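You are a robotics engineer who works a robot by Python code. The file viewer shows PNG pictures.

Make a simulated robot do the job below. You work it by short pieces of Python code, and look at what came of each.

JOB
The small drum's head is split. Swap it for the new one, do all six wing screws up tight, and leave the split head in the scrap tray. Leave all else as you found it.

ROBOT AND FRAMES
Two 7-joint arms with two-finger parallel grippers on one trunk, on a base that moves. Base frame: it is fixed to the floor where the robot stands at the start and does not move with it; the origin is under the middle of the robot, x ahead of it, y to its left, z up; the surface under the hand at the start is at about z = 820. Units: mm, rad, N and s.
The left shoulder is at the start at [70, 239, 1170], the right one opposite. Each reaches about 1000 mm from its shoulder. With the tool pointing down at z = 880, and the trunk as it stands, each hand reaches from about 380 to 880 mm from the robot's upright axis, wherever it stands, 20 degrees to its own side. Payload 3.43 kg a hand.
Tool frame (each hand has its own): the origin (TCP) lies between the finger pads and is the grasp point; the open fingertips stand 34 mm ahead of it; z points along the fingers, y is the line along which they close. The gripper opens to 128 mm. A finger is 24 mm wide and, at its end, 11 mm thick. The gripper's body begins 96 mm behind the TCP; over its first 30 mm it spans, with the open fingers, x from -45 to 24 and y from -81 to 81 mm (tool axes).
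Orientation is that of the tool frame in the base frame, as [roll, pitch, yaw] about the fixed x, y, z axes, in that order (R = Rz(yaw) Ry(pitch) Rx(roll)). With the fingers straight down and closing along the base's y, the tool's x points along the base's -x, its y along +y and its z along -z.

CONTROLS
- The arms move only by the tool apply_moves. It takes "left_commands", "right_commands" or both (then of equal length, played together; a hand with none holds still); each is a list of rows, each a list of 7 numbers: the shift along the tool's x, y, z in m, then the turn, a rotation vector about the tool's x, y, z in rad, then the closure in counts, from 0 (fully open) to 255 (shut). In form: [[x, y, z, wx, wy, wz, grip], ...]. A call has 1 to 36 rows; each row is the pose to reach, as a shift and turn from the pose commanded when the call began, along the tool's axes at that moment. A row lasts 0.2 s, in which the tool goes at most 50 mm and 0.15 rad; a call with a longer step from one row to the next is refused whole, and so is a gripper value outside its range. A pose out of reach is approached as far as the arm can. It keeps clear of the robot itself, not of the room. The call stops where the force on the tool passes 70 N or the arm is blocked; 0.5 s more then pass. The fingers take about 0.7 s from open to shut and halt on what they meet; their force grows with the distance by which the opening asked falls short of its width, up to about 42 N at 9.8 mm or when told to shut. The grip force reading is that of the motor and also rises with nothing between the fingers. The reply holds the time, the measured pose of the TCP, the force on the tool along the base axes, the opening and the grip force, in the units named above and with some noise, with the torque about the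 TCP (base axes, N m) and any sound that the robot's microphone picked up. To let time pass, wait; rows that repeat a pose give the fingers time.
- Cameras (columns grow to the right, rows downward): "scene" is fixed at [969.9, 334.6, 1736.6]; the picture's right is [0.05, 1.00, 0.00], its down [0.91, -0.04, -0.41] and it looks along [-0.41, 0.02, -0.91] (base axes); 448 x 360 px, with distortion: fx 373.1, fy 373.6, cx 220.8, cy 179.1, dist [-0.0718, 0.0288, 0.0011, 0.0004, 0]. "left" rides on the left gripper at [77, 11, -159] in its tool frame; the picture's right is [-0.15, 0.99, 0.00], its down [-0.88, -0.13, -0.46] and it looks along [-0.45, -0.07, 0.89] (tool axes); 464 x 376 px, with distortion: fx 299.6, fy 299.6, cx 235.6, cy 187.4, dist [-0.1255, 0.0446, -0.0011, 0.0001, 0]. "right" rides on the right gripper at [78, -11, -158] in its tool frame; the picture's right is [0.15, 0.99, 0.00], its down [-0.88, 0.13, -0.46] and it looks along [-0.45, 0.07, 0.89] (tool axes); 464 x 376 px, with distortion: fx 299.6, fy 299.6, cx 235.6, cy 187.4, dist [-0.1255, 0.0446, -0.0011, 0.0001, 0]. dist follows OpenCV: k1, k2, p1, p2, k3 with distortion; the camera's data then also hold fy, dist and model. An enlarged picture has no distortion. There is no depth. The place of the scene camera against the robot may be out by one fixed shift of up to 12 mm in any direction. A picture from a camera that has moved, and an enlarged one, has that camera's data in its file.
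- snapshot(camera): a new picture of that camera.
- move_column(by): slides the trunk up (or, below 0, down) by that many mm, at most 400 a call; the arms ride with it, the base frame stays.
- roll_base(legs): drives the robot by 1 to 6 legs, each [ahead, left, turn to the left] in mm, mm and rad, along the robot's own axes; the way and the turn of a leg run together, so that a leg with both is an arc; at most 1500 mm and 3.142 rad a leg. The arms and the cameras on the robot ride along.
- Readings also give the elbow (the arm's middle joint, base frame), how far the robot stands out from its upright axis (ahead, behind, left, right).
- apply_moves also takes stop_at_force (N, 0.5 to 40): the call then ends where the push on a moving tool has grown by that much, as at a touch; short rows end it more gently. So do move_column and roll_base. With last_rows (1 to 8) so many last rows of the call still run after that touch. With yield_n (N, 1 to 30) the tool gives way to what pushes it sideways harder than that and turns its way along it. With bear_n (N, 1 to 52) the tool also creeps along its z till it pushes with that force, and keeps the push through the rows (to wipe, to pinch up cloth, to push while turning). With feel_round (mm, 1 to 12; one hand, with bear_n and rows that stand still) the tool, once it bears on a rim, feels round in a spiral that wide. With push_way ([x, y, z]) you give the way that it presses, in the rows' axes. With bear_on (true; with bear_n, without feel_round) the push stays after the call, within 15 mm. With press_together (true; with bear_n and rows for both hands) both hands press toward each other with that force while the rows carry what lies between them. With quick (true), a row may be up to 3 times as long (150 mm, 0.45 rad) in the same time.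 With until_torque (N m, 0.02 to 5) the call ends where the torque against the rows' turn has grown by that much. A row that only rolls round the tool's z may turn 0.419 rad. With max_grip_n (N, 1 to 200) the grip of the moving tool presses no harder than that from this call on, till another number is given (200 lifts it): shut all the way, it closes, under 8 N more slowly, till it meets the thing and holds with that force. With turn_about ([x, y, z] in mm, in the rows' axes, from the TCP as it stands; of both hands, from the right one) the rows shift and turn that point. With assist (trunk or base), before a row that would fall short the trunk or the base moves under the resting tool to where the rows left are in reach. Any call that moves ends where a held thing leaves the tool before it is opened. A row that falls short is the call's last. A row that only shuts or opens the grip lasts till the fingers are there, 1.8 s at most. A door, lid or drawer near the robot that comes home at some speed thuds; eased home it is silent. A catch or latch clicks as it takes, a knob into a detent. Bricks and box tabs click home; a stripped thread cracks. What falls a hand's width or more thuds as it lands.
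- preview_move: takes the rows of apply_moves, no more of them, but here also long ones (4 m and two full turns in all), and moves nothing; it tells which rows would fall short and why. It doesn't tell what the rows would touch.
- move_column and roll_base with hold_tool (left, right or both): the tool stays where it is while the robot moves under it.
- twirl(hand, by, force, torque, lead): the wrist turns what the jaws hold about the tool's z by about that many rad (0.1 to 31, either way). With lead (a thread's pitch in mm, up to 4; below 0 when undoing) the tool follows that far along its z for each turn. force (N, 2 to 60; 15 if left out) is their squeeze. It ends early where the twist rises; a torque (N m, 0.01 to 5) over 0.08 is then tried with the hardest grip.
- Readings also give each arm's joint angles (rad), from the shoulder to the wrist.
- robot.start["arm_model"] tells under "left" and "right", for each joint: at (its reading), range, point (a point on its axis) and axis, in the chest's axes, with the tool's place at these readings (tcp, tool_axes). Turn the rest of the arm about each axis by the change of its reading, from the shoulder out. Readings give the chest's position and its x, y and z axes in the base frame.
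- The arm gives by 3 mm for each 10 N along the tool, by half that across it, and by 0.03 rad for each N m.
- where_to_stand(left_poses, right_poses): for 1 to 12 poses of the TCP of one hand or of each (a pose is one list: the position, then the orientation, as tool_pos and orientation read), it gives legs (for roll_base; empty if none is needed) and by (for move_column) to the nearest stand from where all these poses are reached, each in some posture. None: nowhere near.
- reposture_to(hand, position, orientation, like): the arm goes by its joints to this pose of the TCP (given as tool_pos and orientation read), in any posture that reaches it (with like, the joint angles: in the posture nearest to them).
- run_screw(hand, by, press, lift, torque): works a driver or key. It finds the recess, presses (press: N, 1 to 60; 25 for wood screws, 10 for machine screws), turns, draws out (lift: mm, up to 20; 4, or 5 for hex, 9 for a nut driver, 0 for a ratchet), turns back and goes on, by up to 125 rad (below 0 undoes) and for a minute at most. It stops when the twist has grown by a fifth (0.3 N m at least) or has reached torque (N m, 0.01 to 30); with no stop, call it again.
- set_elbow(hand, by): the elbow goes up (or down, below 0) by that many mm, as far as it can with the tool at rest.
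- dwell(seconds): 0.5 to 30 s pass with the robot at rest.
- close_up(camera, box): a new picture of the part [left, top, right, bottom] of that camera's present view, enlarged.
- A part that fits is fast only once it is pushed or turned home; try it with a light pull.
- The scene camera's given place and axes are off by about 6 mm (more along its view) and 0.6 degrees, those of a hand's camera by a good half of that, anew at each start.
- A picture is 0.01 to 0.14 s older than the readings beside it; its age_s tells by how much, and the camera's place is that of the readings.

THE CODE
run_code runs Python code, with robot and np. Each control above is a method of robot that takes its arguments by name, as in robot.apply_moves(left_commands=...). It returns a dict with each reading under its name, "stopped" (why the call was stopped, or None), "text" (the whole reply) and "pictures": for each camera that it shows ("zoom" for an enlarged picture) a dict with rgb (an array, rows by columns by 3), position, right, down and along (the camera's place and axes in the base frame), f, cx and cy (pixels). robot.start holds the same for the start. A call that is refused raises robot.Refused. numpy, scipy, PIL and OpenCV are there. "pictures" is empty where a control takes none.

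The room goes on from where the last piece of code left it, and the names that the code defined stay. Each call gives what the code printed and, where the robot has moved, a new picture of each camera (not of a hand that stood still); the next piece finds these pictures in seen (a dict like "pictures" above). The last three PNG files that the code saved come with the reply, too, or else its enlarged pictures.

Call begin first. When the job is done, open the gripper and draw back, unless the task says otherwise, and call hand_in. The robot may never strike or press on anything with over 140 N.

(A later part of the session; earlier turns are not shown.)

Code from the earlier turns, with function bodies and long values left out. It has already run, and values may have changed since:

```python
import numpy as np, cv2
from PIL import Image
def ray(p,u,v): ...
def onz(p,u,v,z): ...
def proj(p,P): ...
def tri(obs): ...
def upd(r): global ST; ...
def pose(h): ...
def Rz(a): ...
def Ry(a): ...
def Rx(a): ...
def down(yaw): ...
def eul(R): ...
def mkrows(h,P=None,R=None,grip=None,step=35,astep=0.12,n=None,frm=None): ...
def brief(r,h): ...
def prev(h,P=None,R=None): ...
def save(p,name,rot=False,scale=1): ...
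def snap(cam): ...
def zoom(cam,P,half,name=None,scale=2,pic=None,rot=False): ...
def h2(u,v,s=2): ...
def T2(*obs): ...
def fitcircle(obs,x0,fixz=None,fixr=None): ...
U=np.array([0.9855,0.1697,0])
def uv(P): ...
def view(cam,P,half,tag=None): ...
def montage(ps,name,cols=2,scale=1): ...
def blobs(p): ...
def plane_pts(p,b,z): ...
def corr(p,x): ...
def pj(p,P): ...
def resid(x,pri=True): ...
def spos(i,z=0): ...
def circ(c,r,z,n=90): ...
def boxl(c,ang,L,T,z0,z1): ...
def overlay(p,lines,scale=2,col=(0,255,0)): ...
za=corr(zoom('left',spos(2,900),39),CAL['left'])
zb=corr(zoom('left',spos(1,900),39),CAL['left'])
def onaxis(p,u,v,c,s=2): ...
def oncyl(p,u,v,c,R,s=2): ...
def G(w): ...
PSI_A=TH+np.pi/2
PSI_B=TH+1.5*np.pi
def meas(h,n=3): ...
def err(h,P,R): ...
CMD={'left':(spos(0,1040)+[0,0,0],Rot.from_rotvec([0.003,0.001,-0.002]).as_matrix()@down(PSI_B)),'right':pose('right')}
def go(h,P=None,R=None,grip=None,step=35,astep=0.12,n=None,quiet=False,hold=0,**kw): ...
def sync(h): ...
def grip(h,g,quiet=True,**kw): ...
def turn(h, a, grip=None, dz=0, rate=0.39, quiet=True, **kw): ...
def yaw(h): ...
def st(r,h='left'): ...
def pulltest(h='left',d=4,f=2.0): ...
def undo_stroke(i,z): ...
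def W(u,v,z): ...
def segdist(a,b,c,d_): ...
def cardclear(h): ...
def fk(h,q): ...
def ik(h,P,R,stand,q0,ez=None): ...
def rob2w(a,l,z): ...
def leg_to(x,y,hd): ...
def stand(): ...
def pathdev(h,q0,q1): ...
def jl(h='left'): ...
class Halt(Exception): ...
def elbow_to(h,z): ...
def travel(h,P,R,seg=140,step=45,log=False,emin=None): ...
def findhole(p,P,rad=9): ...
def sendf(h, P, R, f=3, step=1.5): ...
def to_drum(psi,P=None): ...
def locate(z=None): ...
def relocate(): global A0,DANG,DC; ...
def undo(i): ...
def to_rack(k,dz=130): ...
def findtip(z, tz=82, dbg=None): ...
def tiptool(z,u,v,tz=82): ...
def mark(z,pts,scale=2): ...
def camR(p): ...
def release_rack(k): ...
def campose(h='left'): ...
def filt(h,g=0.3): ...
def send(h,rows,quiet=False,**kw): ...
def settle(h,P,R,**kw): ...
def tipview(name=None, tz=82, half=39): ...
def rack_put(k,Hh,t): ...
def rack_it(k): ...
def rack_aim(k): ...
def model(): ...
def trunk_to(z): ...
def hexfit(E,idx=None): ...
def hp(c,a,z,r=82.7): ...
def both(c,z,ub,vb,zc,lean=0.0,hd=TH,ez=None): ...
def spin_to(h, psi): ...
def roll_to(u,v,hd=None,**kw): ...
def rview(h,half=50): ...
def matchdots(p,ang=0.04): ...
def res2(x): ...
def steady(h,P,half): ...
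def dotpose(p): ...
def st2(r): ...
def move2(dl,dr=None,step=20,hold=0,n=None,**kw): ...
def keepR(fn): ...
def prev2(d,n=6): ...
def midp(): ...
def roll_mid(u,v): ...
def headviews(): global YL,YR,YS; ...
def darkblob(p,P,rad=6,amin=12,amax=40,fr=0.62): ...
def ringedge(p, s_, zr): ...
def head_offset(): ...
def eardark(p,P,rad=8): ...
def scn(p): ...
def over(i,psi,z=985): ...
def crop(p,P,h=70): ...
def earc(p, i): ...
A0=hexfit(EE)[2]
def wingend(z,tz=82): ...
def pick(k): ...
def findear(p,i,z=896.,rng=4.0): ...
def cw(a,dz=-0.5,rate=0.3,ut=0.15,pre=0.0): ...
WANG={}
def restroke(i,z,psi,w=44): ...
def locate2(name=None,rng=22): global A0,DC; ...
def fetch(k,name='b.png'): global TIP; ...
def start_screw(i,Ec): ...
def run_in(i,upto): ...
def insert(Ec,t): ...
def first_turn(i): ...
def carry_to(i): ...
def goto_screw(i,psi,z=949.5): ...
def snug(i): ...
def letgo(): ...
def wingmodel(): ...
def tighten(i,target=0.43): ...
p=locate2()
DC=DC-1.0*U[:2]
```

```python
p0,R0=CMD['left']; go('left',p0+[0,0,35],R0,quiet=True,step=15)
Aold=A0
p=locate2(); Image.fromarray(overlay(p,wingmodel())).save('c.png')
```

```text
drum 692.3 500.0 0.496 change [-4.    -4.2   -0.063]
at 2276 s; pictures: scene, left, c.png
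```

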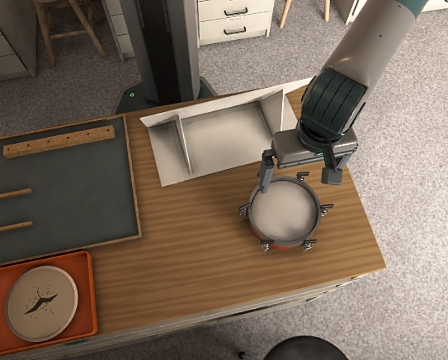

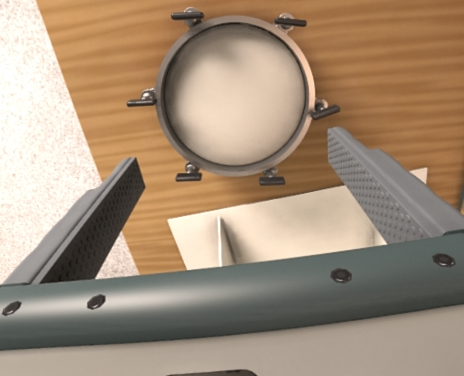

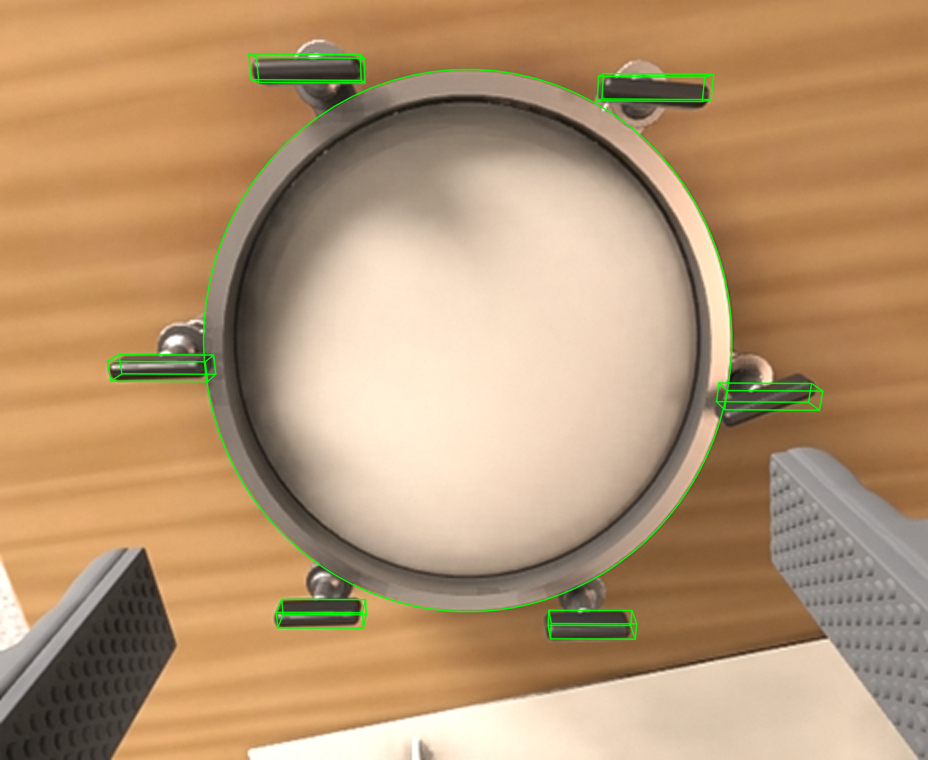

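```python
WANG[4]-=0.063
DC=DC-1.0*U[:2]
tighten(4,0.42)
p=locate2(); Image.fromarray(overlay(p,wingmodel())).save('c.png')
```

```text
4 [(0.313, 0.18), (0.237, 0.23), (0.16, 0.26), (0.083, 0.28), (0.053, 0.3), (0.032, 0.41), (0.012, 0.48)] 4.9
drum 693.5 501.4 0.484 change [ 2.2    1.6   -0.012]
at 2304 s; pictures: scene, left, c.png
```

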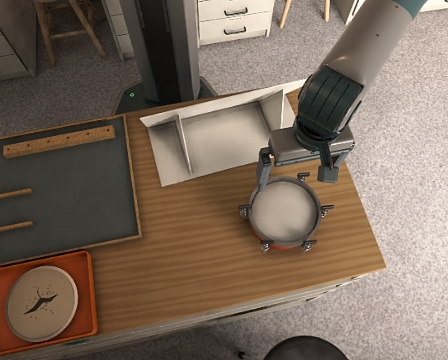

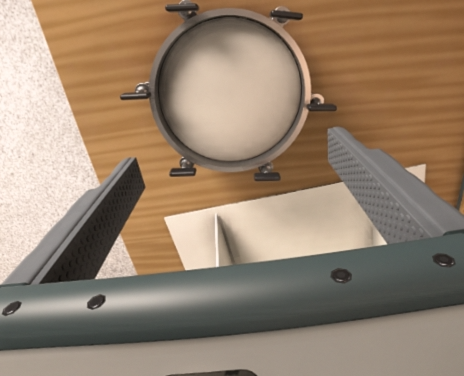

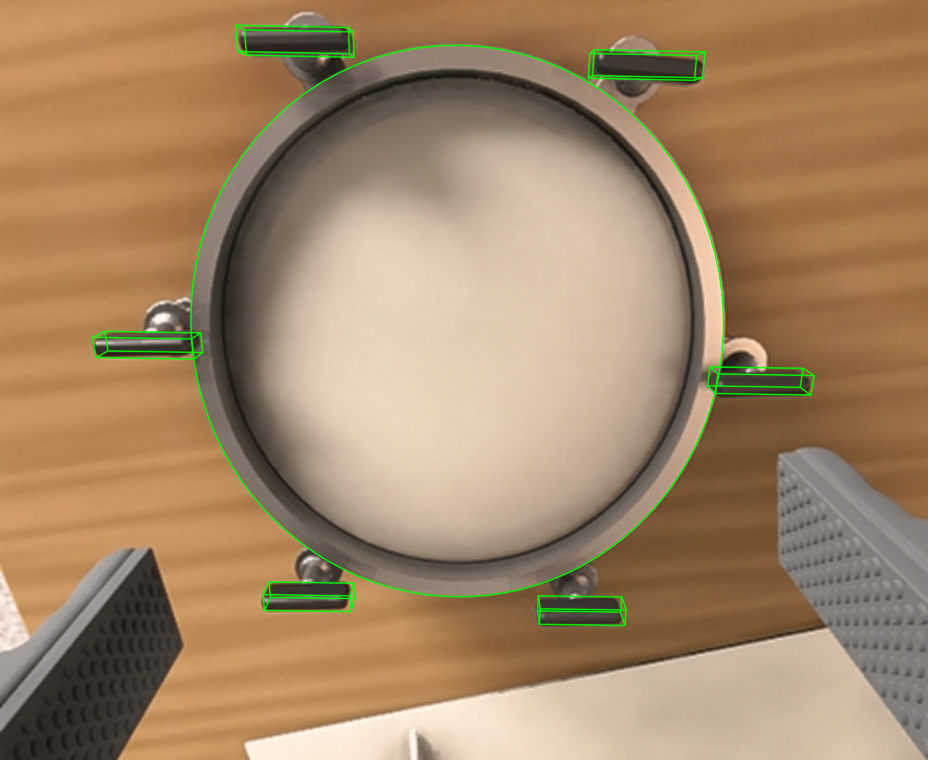

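```python
C1=DC-0.8*U[:2]; C0_=np.array([686.7,498.0]); a1=A0-np.pi/6; a0=np.radians(37.4)-np.pi/6
cur=np.arctan2(-CMD['left'][1][0,1],CMD['left'][1][1,1])%(2*np.pi)
turn('left',a1+np.pi/2-cur,grip=G(24))
travel('left',hp(C1,a1,985),down(a1+np.pi/2),emin=1330); go('left',hp(C1,a1,962),down(a1+np.pi/2),quiet=True)
r=sendf('left',hp(C1,a1,933.5),down(a1+np.pi/2),f=3,step=2); st(r)
if r['stopped']: raise Halt('touch')
r=grip('left',255); st(r)
for t in (0.25,0.5,0.75,1.0):
    c=C1+(C0_-C1)*t; a=a1+(a0-a1)*t
    r=go('left',hp(c,a,933.5),down(a+np.pi/2),n=6,quiet=True,stop_at_force=15); st(r)
    if r['stopped']: break
grip('left',G(24)); p0,R0=CMD['left']; go('left',p0+[0,0,60],R0,quiet=True,step=12)
DC=C0_.copy(); A0=np.radians(37.4)
p=locate2(); Image.fromarray(overlay(p,wingmodel())).save('c.png')
```

```text
t2311 yaw 1.535 [775.1, 499.0, 934.3] F [-0.1, 0.2, -0.4] T [-0.01, 0.01, 0.04] w 23.6 elb 1315.4  []
  t2312 yaw 1.527 [775.2, 498.7, 934.1] F [-0.1, 0.3, 0.2] T [-0.11, -0.05, -0.1] w 3.9 elb 1313.3  []
  t2313 yaw 1.560 [774.0, 500.7, 934.5] F [1.6, 1.9, -0.5] T [0.02, -0.02, -0.39] w 3.9 elb 1318.9  []
  t2314 yaw 1.601 [773.6, 502.5, 933.5] F [-0.3, 2.1, 1.2] T [-0.06, -0.04, -0.4] w 3.9 elb 1313.5  []
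  t2316 yaw 1.647 [770.4, 506.9, 932.7] F [1.4, 0.0, 0.5] T [-0.13, 0.01, -0.38] w 3.9 elb 1317.8  []
  t2318 yaw 1.695 [768.8, 508.8, 933.3] F [-1.0, 0.9, 0.3] T [-0.04, 0.01, -0.46] w 3.9 elb 1319.0  []
drum 687.9 499.0 0.644 change [ 1.2    1.    -0.009]
at 2326 s; pictures: scene, left, c.png
```

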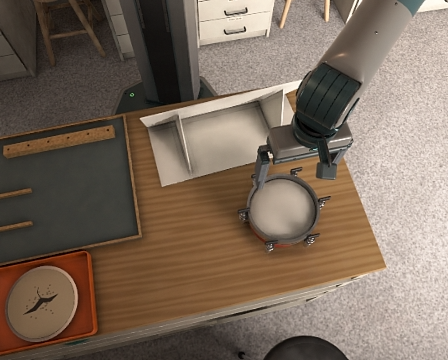

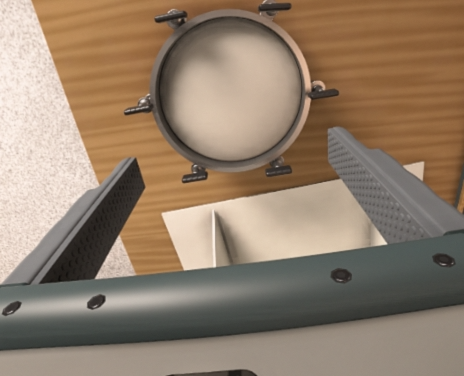

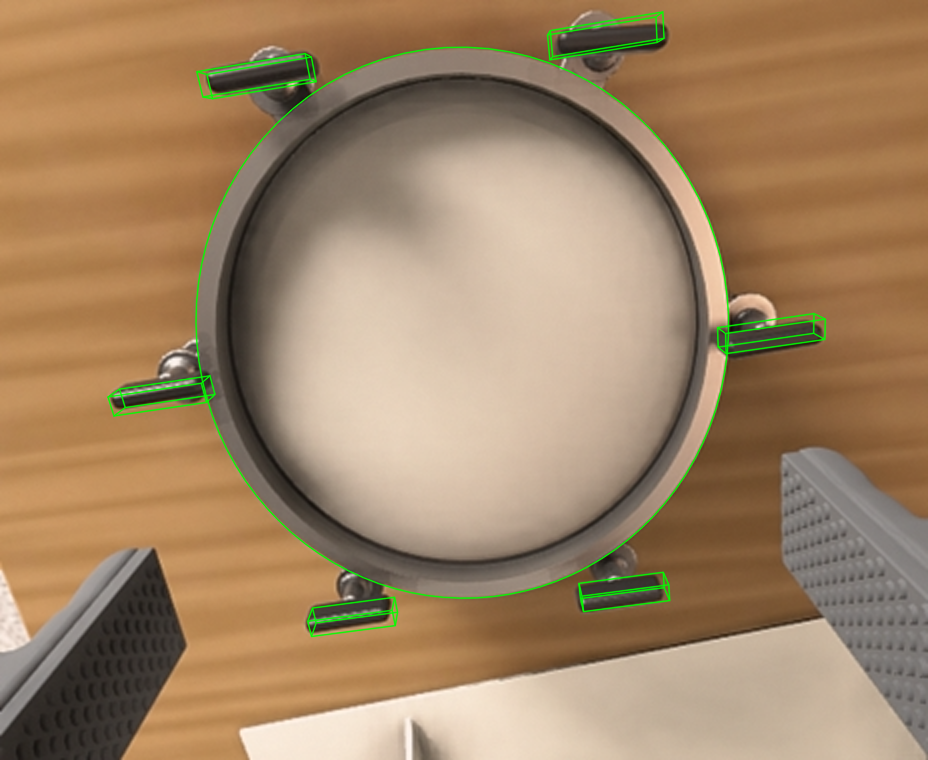

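```python
turn('left',np.pi/2)
travel('left',[654.5,606.1,1030],down(PSI_B),emin=1320)
for _ in range(2): go('left',[654.5,606.1,999.3],down(PSI_B),quiet=True)
za2=steady('left',spos(2,900),39); zb2=steady('left',spos(1,900),39)
montage([za,zb,za2,zb2],'a.png',scale=1.6)
```

```text
at 2331 s; pictures: scene, left, a.png
```

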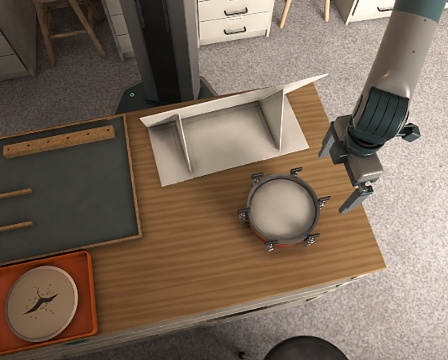

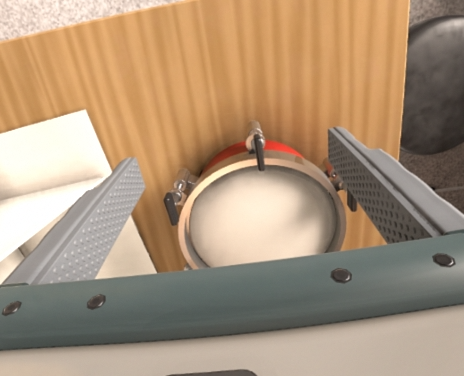

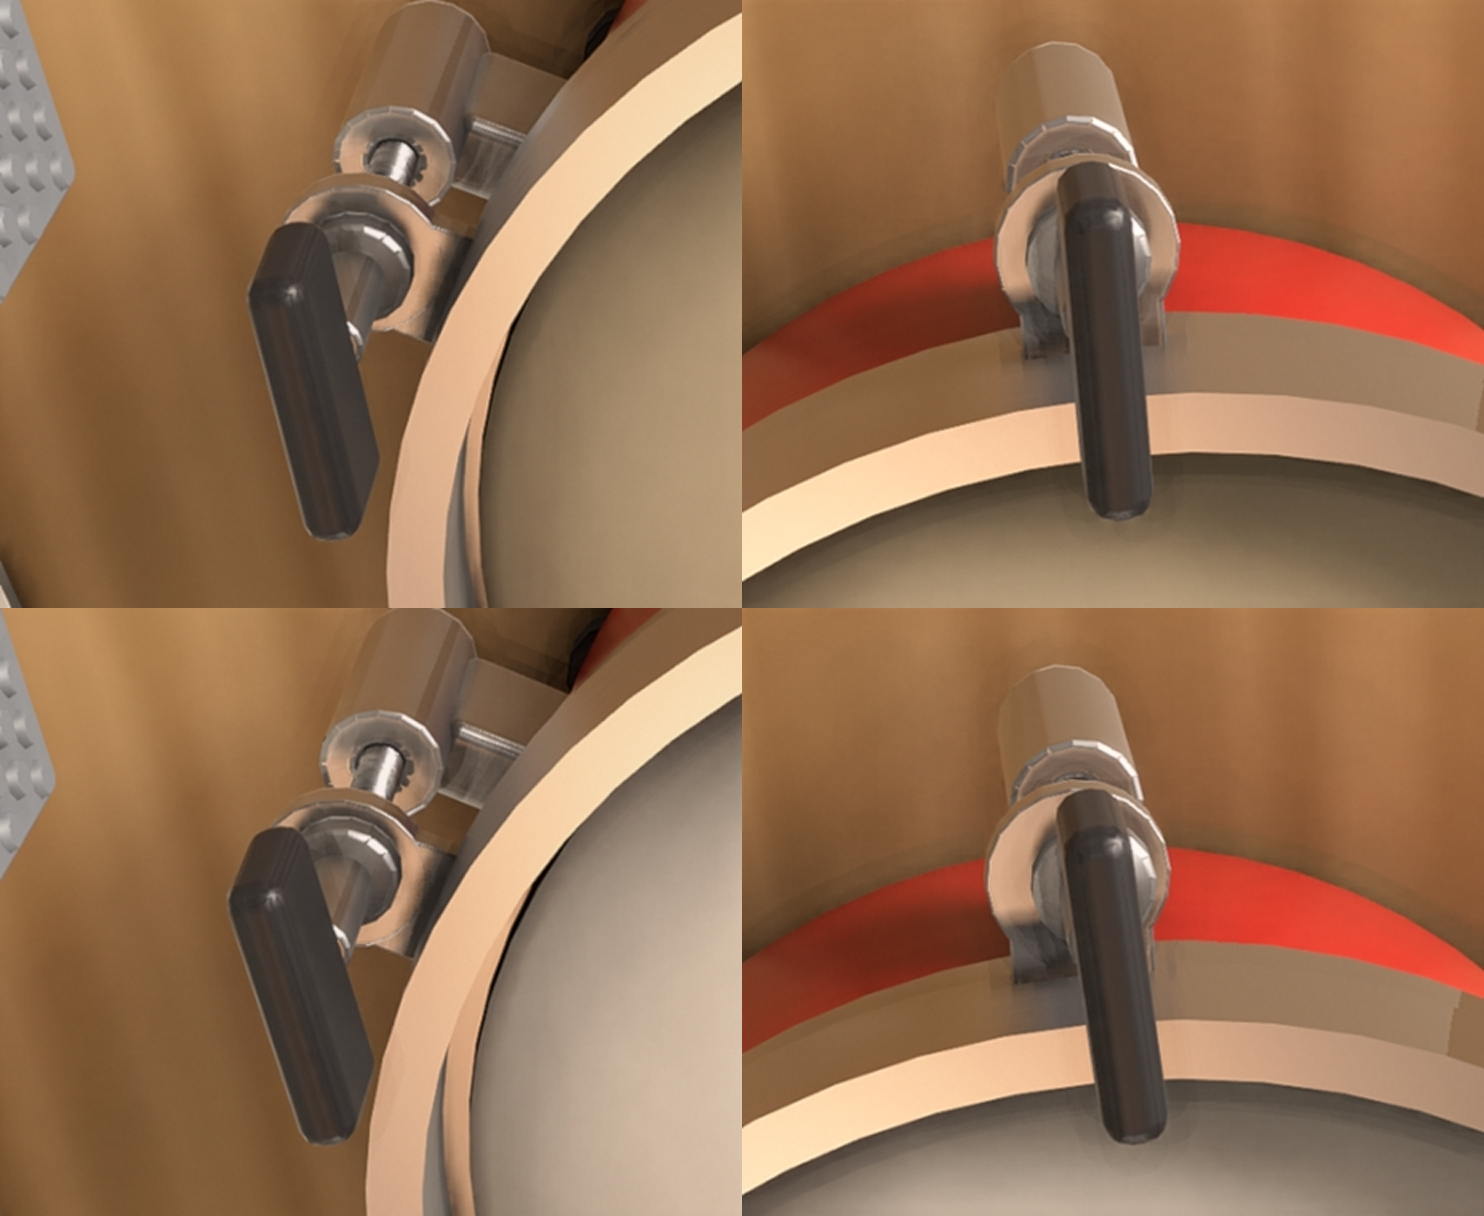

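```python
travel('left',np.r_[DC,1000],down(PSI_B),emin=1320)
C1=DC-0.8*U[:2]; a1=A0-np.pi/6+0.004
turn('left',a1+np.pi/2-PSI_B,grip=G(24))
travel('left',hp(C1,a1,985),down(a1+np.pi/2),emin=1330)
for zz in (965,962,962): go('left',hp(C1,a1,zz),down(a1+np.pi/2),quiet=True)
r=sendf('left',hp(C1,a1,933.5),down(a1+np.pi/2),f=3,step=2); st(r)
if r['stopped']: raise Halt('touch')
q0=steady('left',spos(5,897),39)
r=grip('left',255); st(r)
q1=steady('left',spos(5,897),39)
p0,R0=CMD['left']; c=np.r_[C1,p0[2]]; Rn=Rz(-0.013)
r=sendf('left',c+Rn@(p0-c),Rn@R0,f=10,step=0.3); st(r)
q2=steady('left',spos(5,897),39)
montage([q0,q1,q2],'a.png',cols=3,scale=1.3)
```

```text
t2341 yaw 1.695 [769.8, 508.7, 932.9] F [0.8, -0.1, -0.3] T [-0.02, 0.0, 0.02] w 24.0 elb 1321.3  []
  t2342 yaw 1.693 [767.6, 508.3, 932.9] F [0.0, 0.1, 0.2] T [-0.08, -0.03, -0.14] w 4.3 elb 1322.6  []
  t2343 yaw 1.685 [769.9, 509.1, 932.9] F [-1.6, 1.7, -0.3] T [0.12, 0.03, -0.03] w 3.9 elb 1320.9  []
at 2343 s; pictures: scene, left, a.png
```

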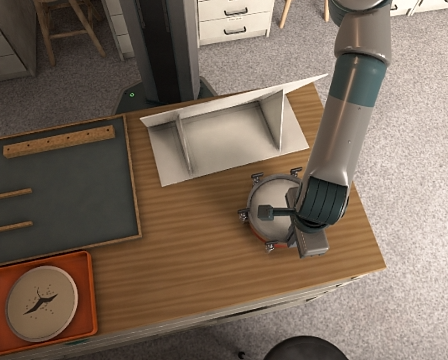

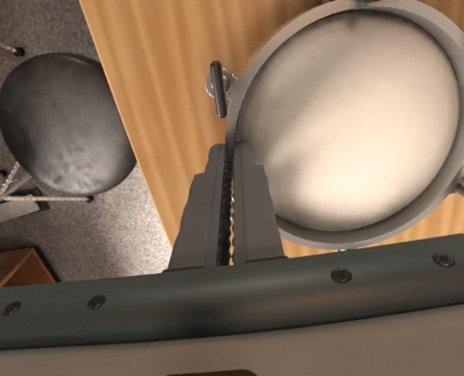

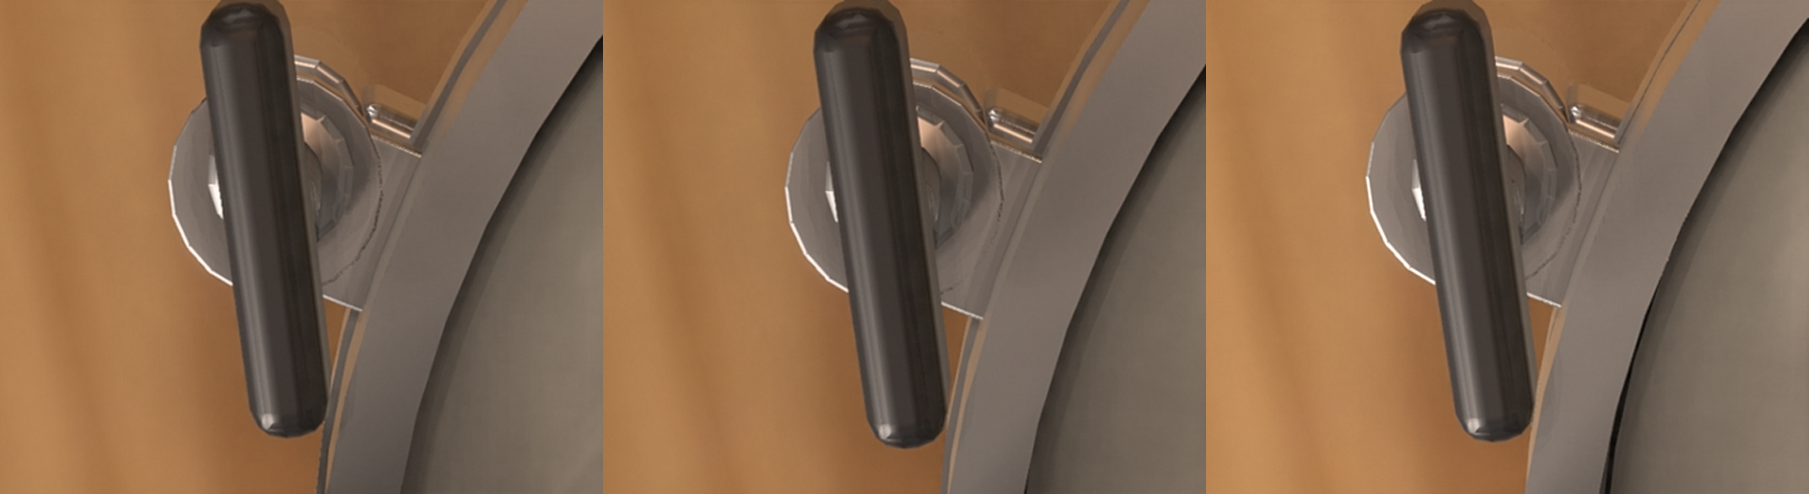

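```python
grip('left',G(24))
p0,R0=CMD['left']
go('left',p0+np.array([0,0,60.]),R0,step=12)
print(CMD['left'][0])
p=locate2()
Image.fromarray(overlay(p,wingmodel())).save('c.png')
print(DC,A0)
```

```text
left t=2345.0 pos [769.0, 506.9, 992.4] ori [3.139, 0.002, -1.457] F [-0.2, 0.3, 0.2] T [0.01, -0.02, -0.04] w 23.7 gf 0.2  
   > left joints allow a turn about the tool's z of: [1.92, -4.189]
[769.209 507.699 992.977]
drum 688.7 497.8 0.641 change [ 0.8   -1.2   -0.003]
[688.7 497.8] 0.6407531402458799
at 2350 s; pictures: scene, left, c.png
```

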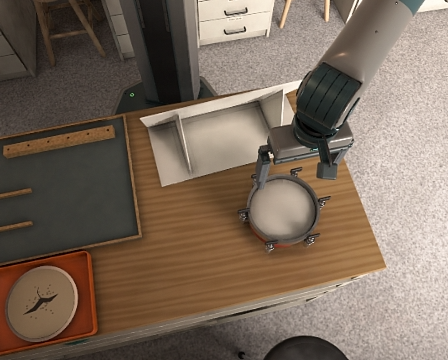

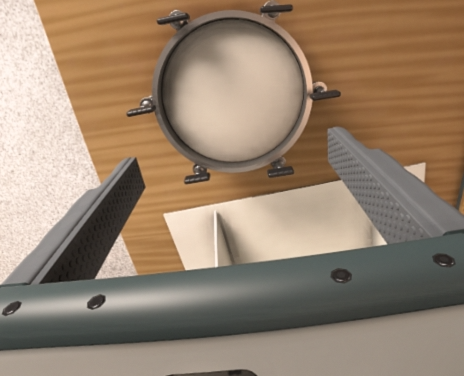

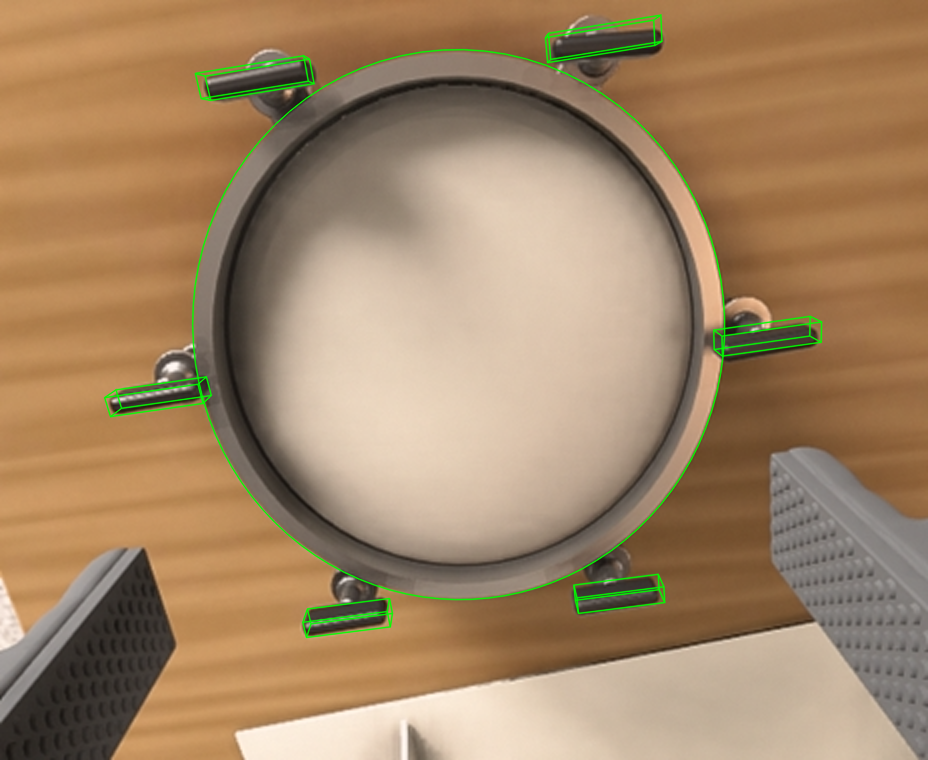

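```python
grip('left',0)
print(CMD['left'][0], W(740,100,1230))
travel('left',W(740,100,1230),down(PSI_A))
zoom('scene',[674,495,890],55,'a.png')
r=robot.close_up(camera='scene',box=[0,60,400,360])
Image.fromarray(r['pictures']['zoom']['rgb']).save('b.png')
Image.fromarray(robot.start['pictures']['scene']['rgb']).resize((896,720)).save('c.png')
```

```text
[ 672.905  496.274 1074.796] [ 712.3    224.128 1230.   ]
at 2355 s; pictures: scene, left, a.png, b.png, c.png
```

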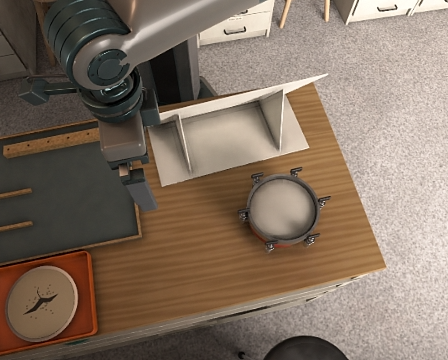

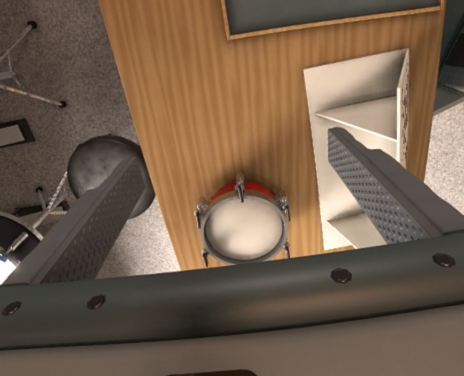

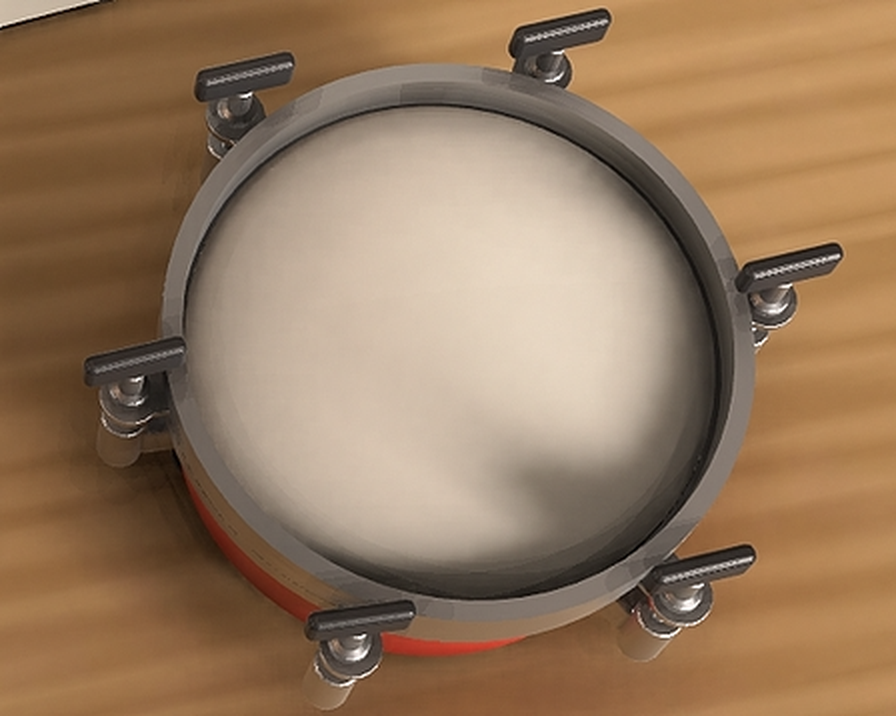

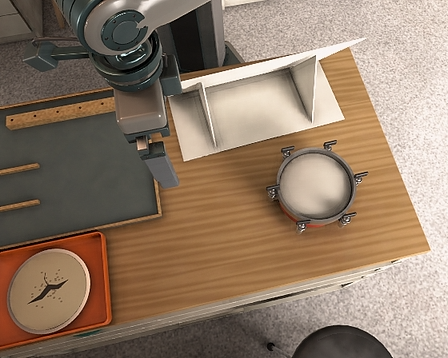

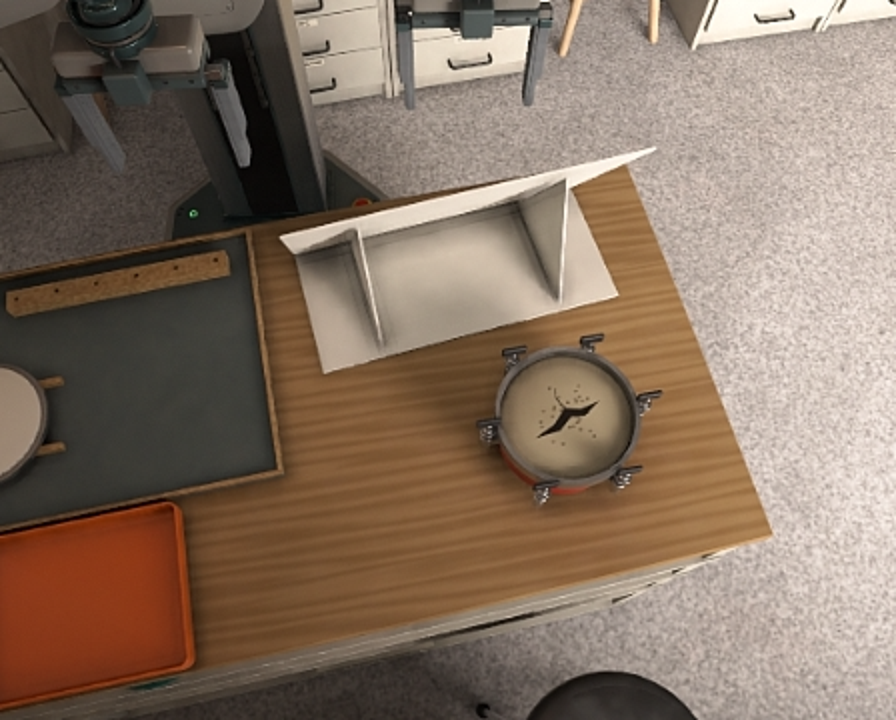

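Request:
hand_in()

```text
Handed in.
```

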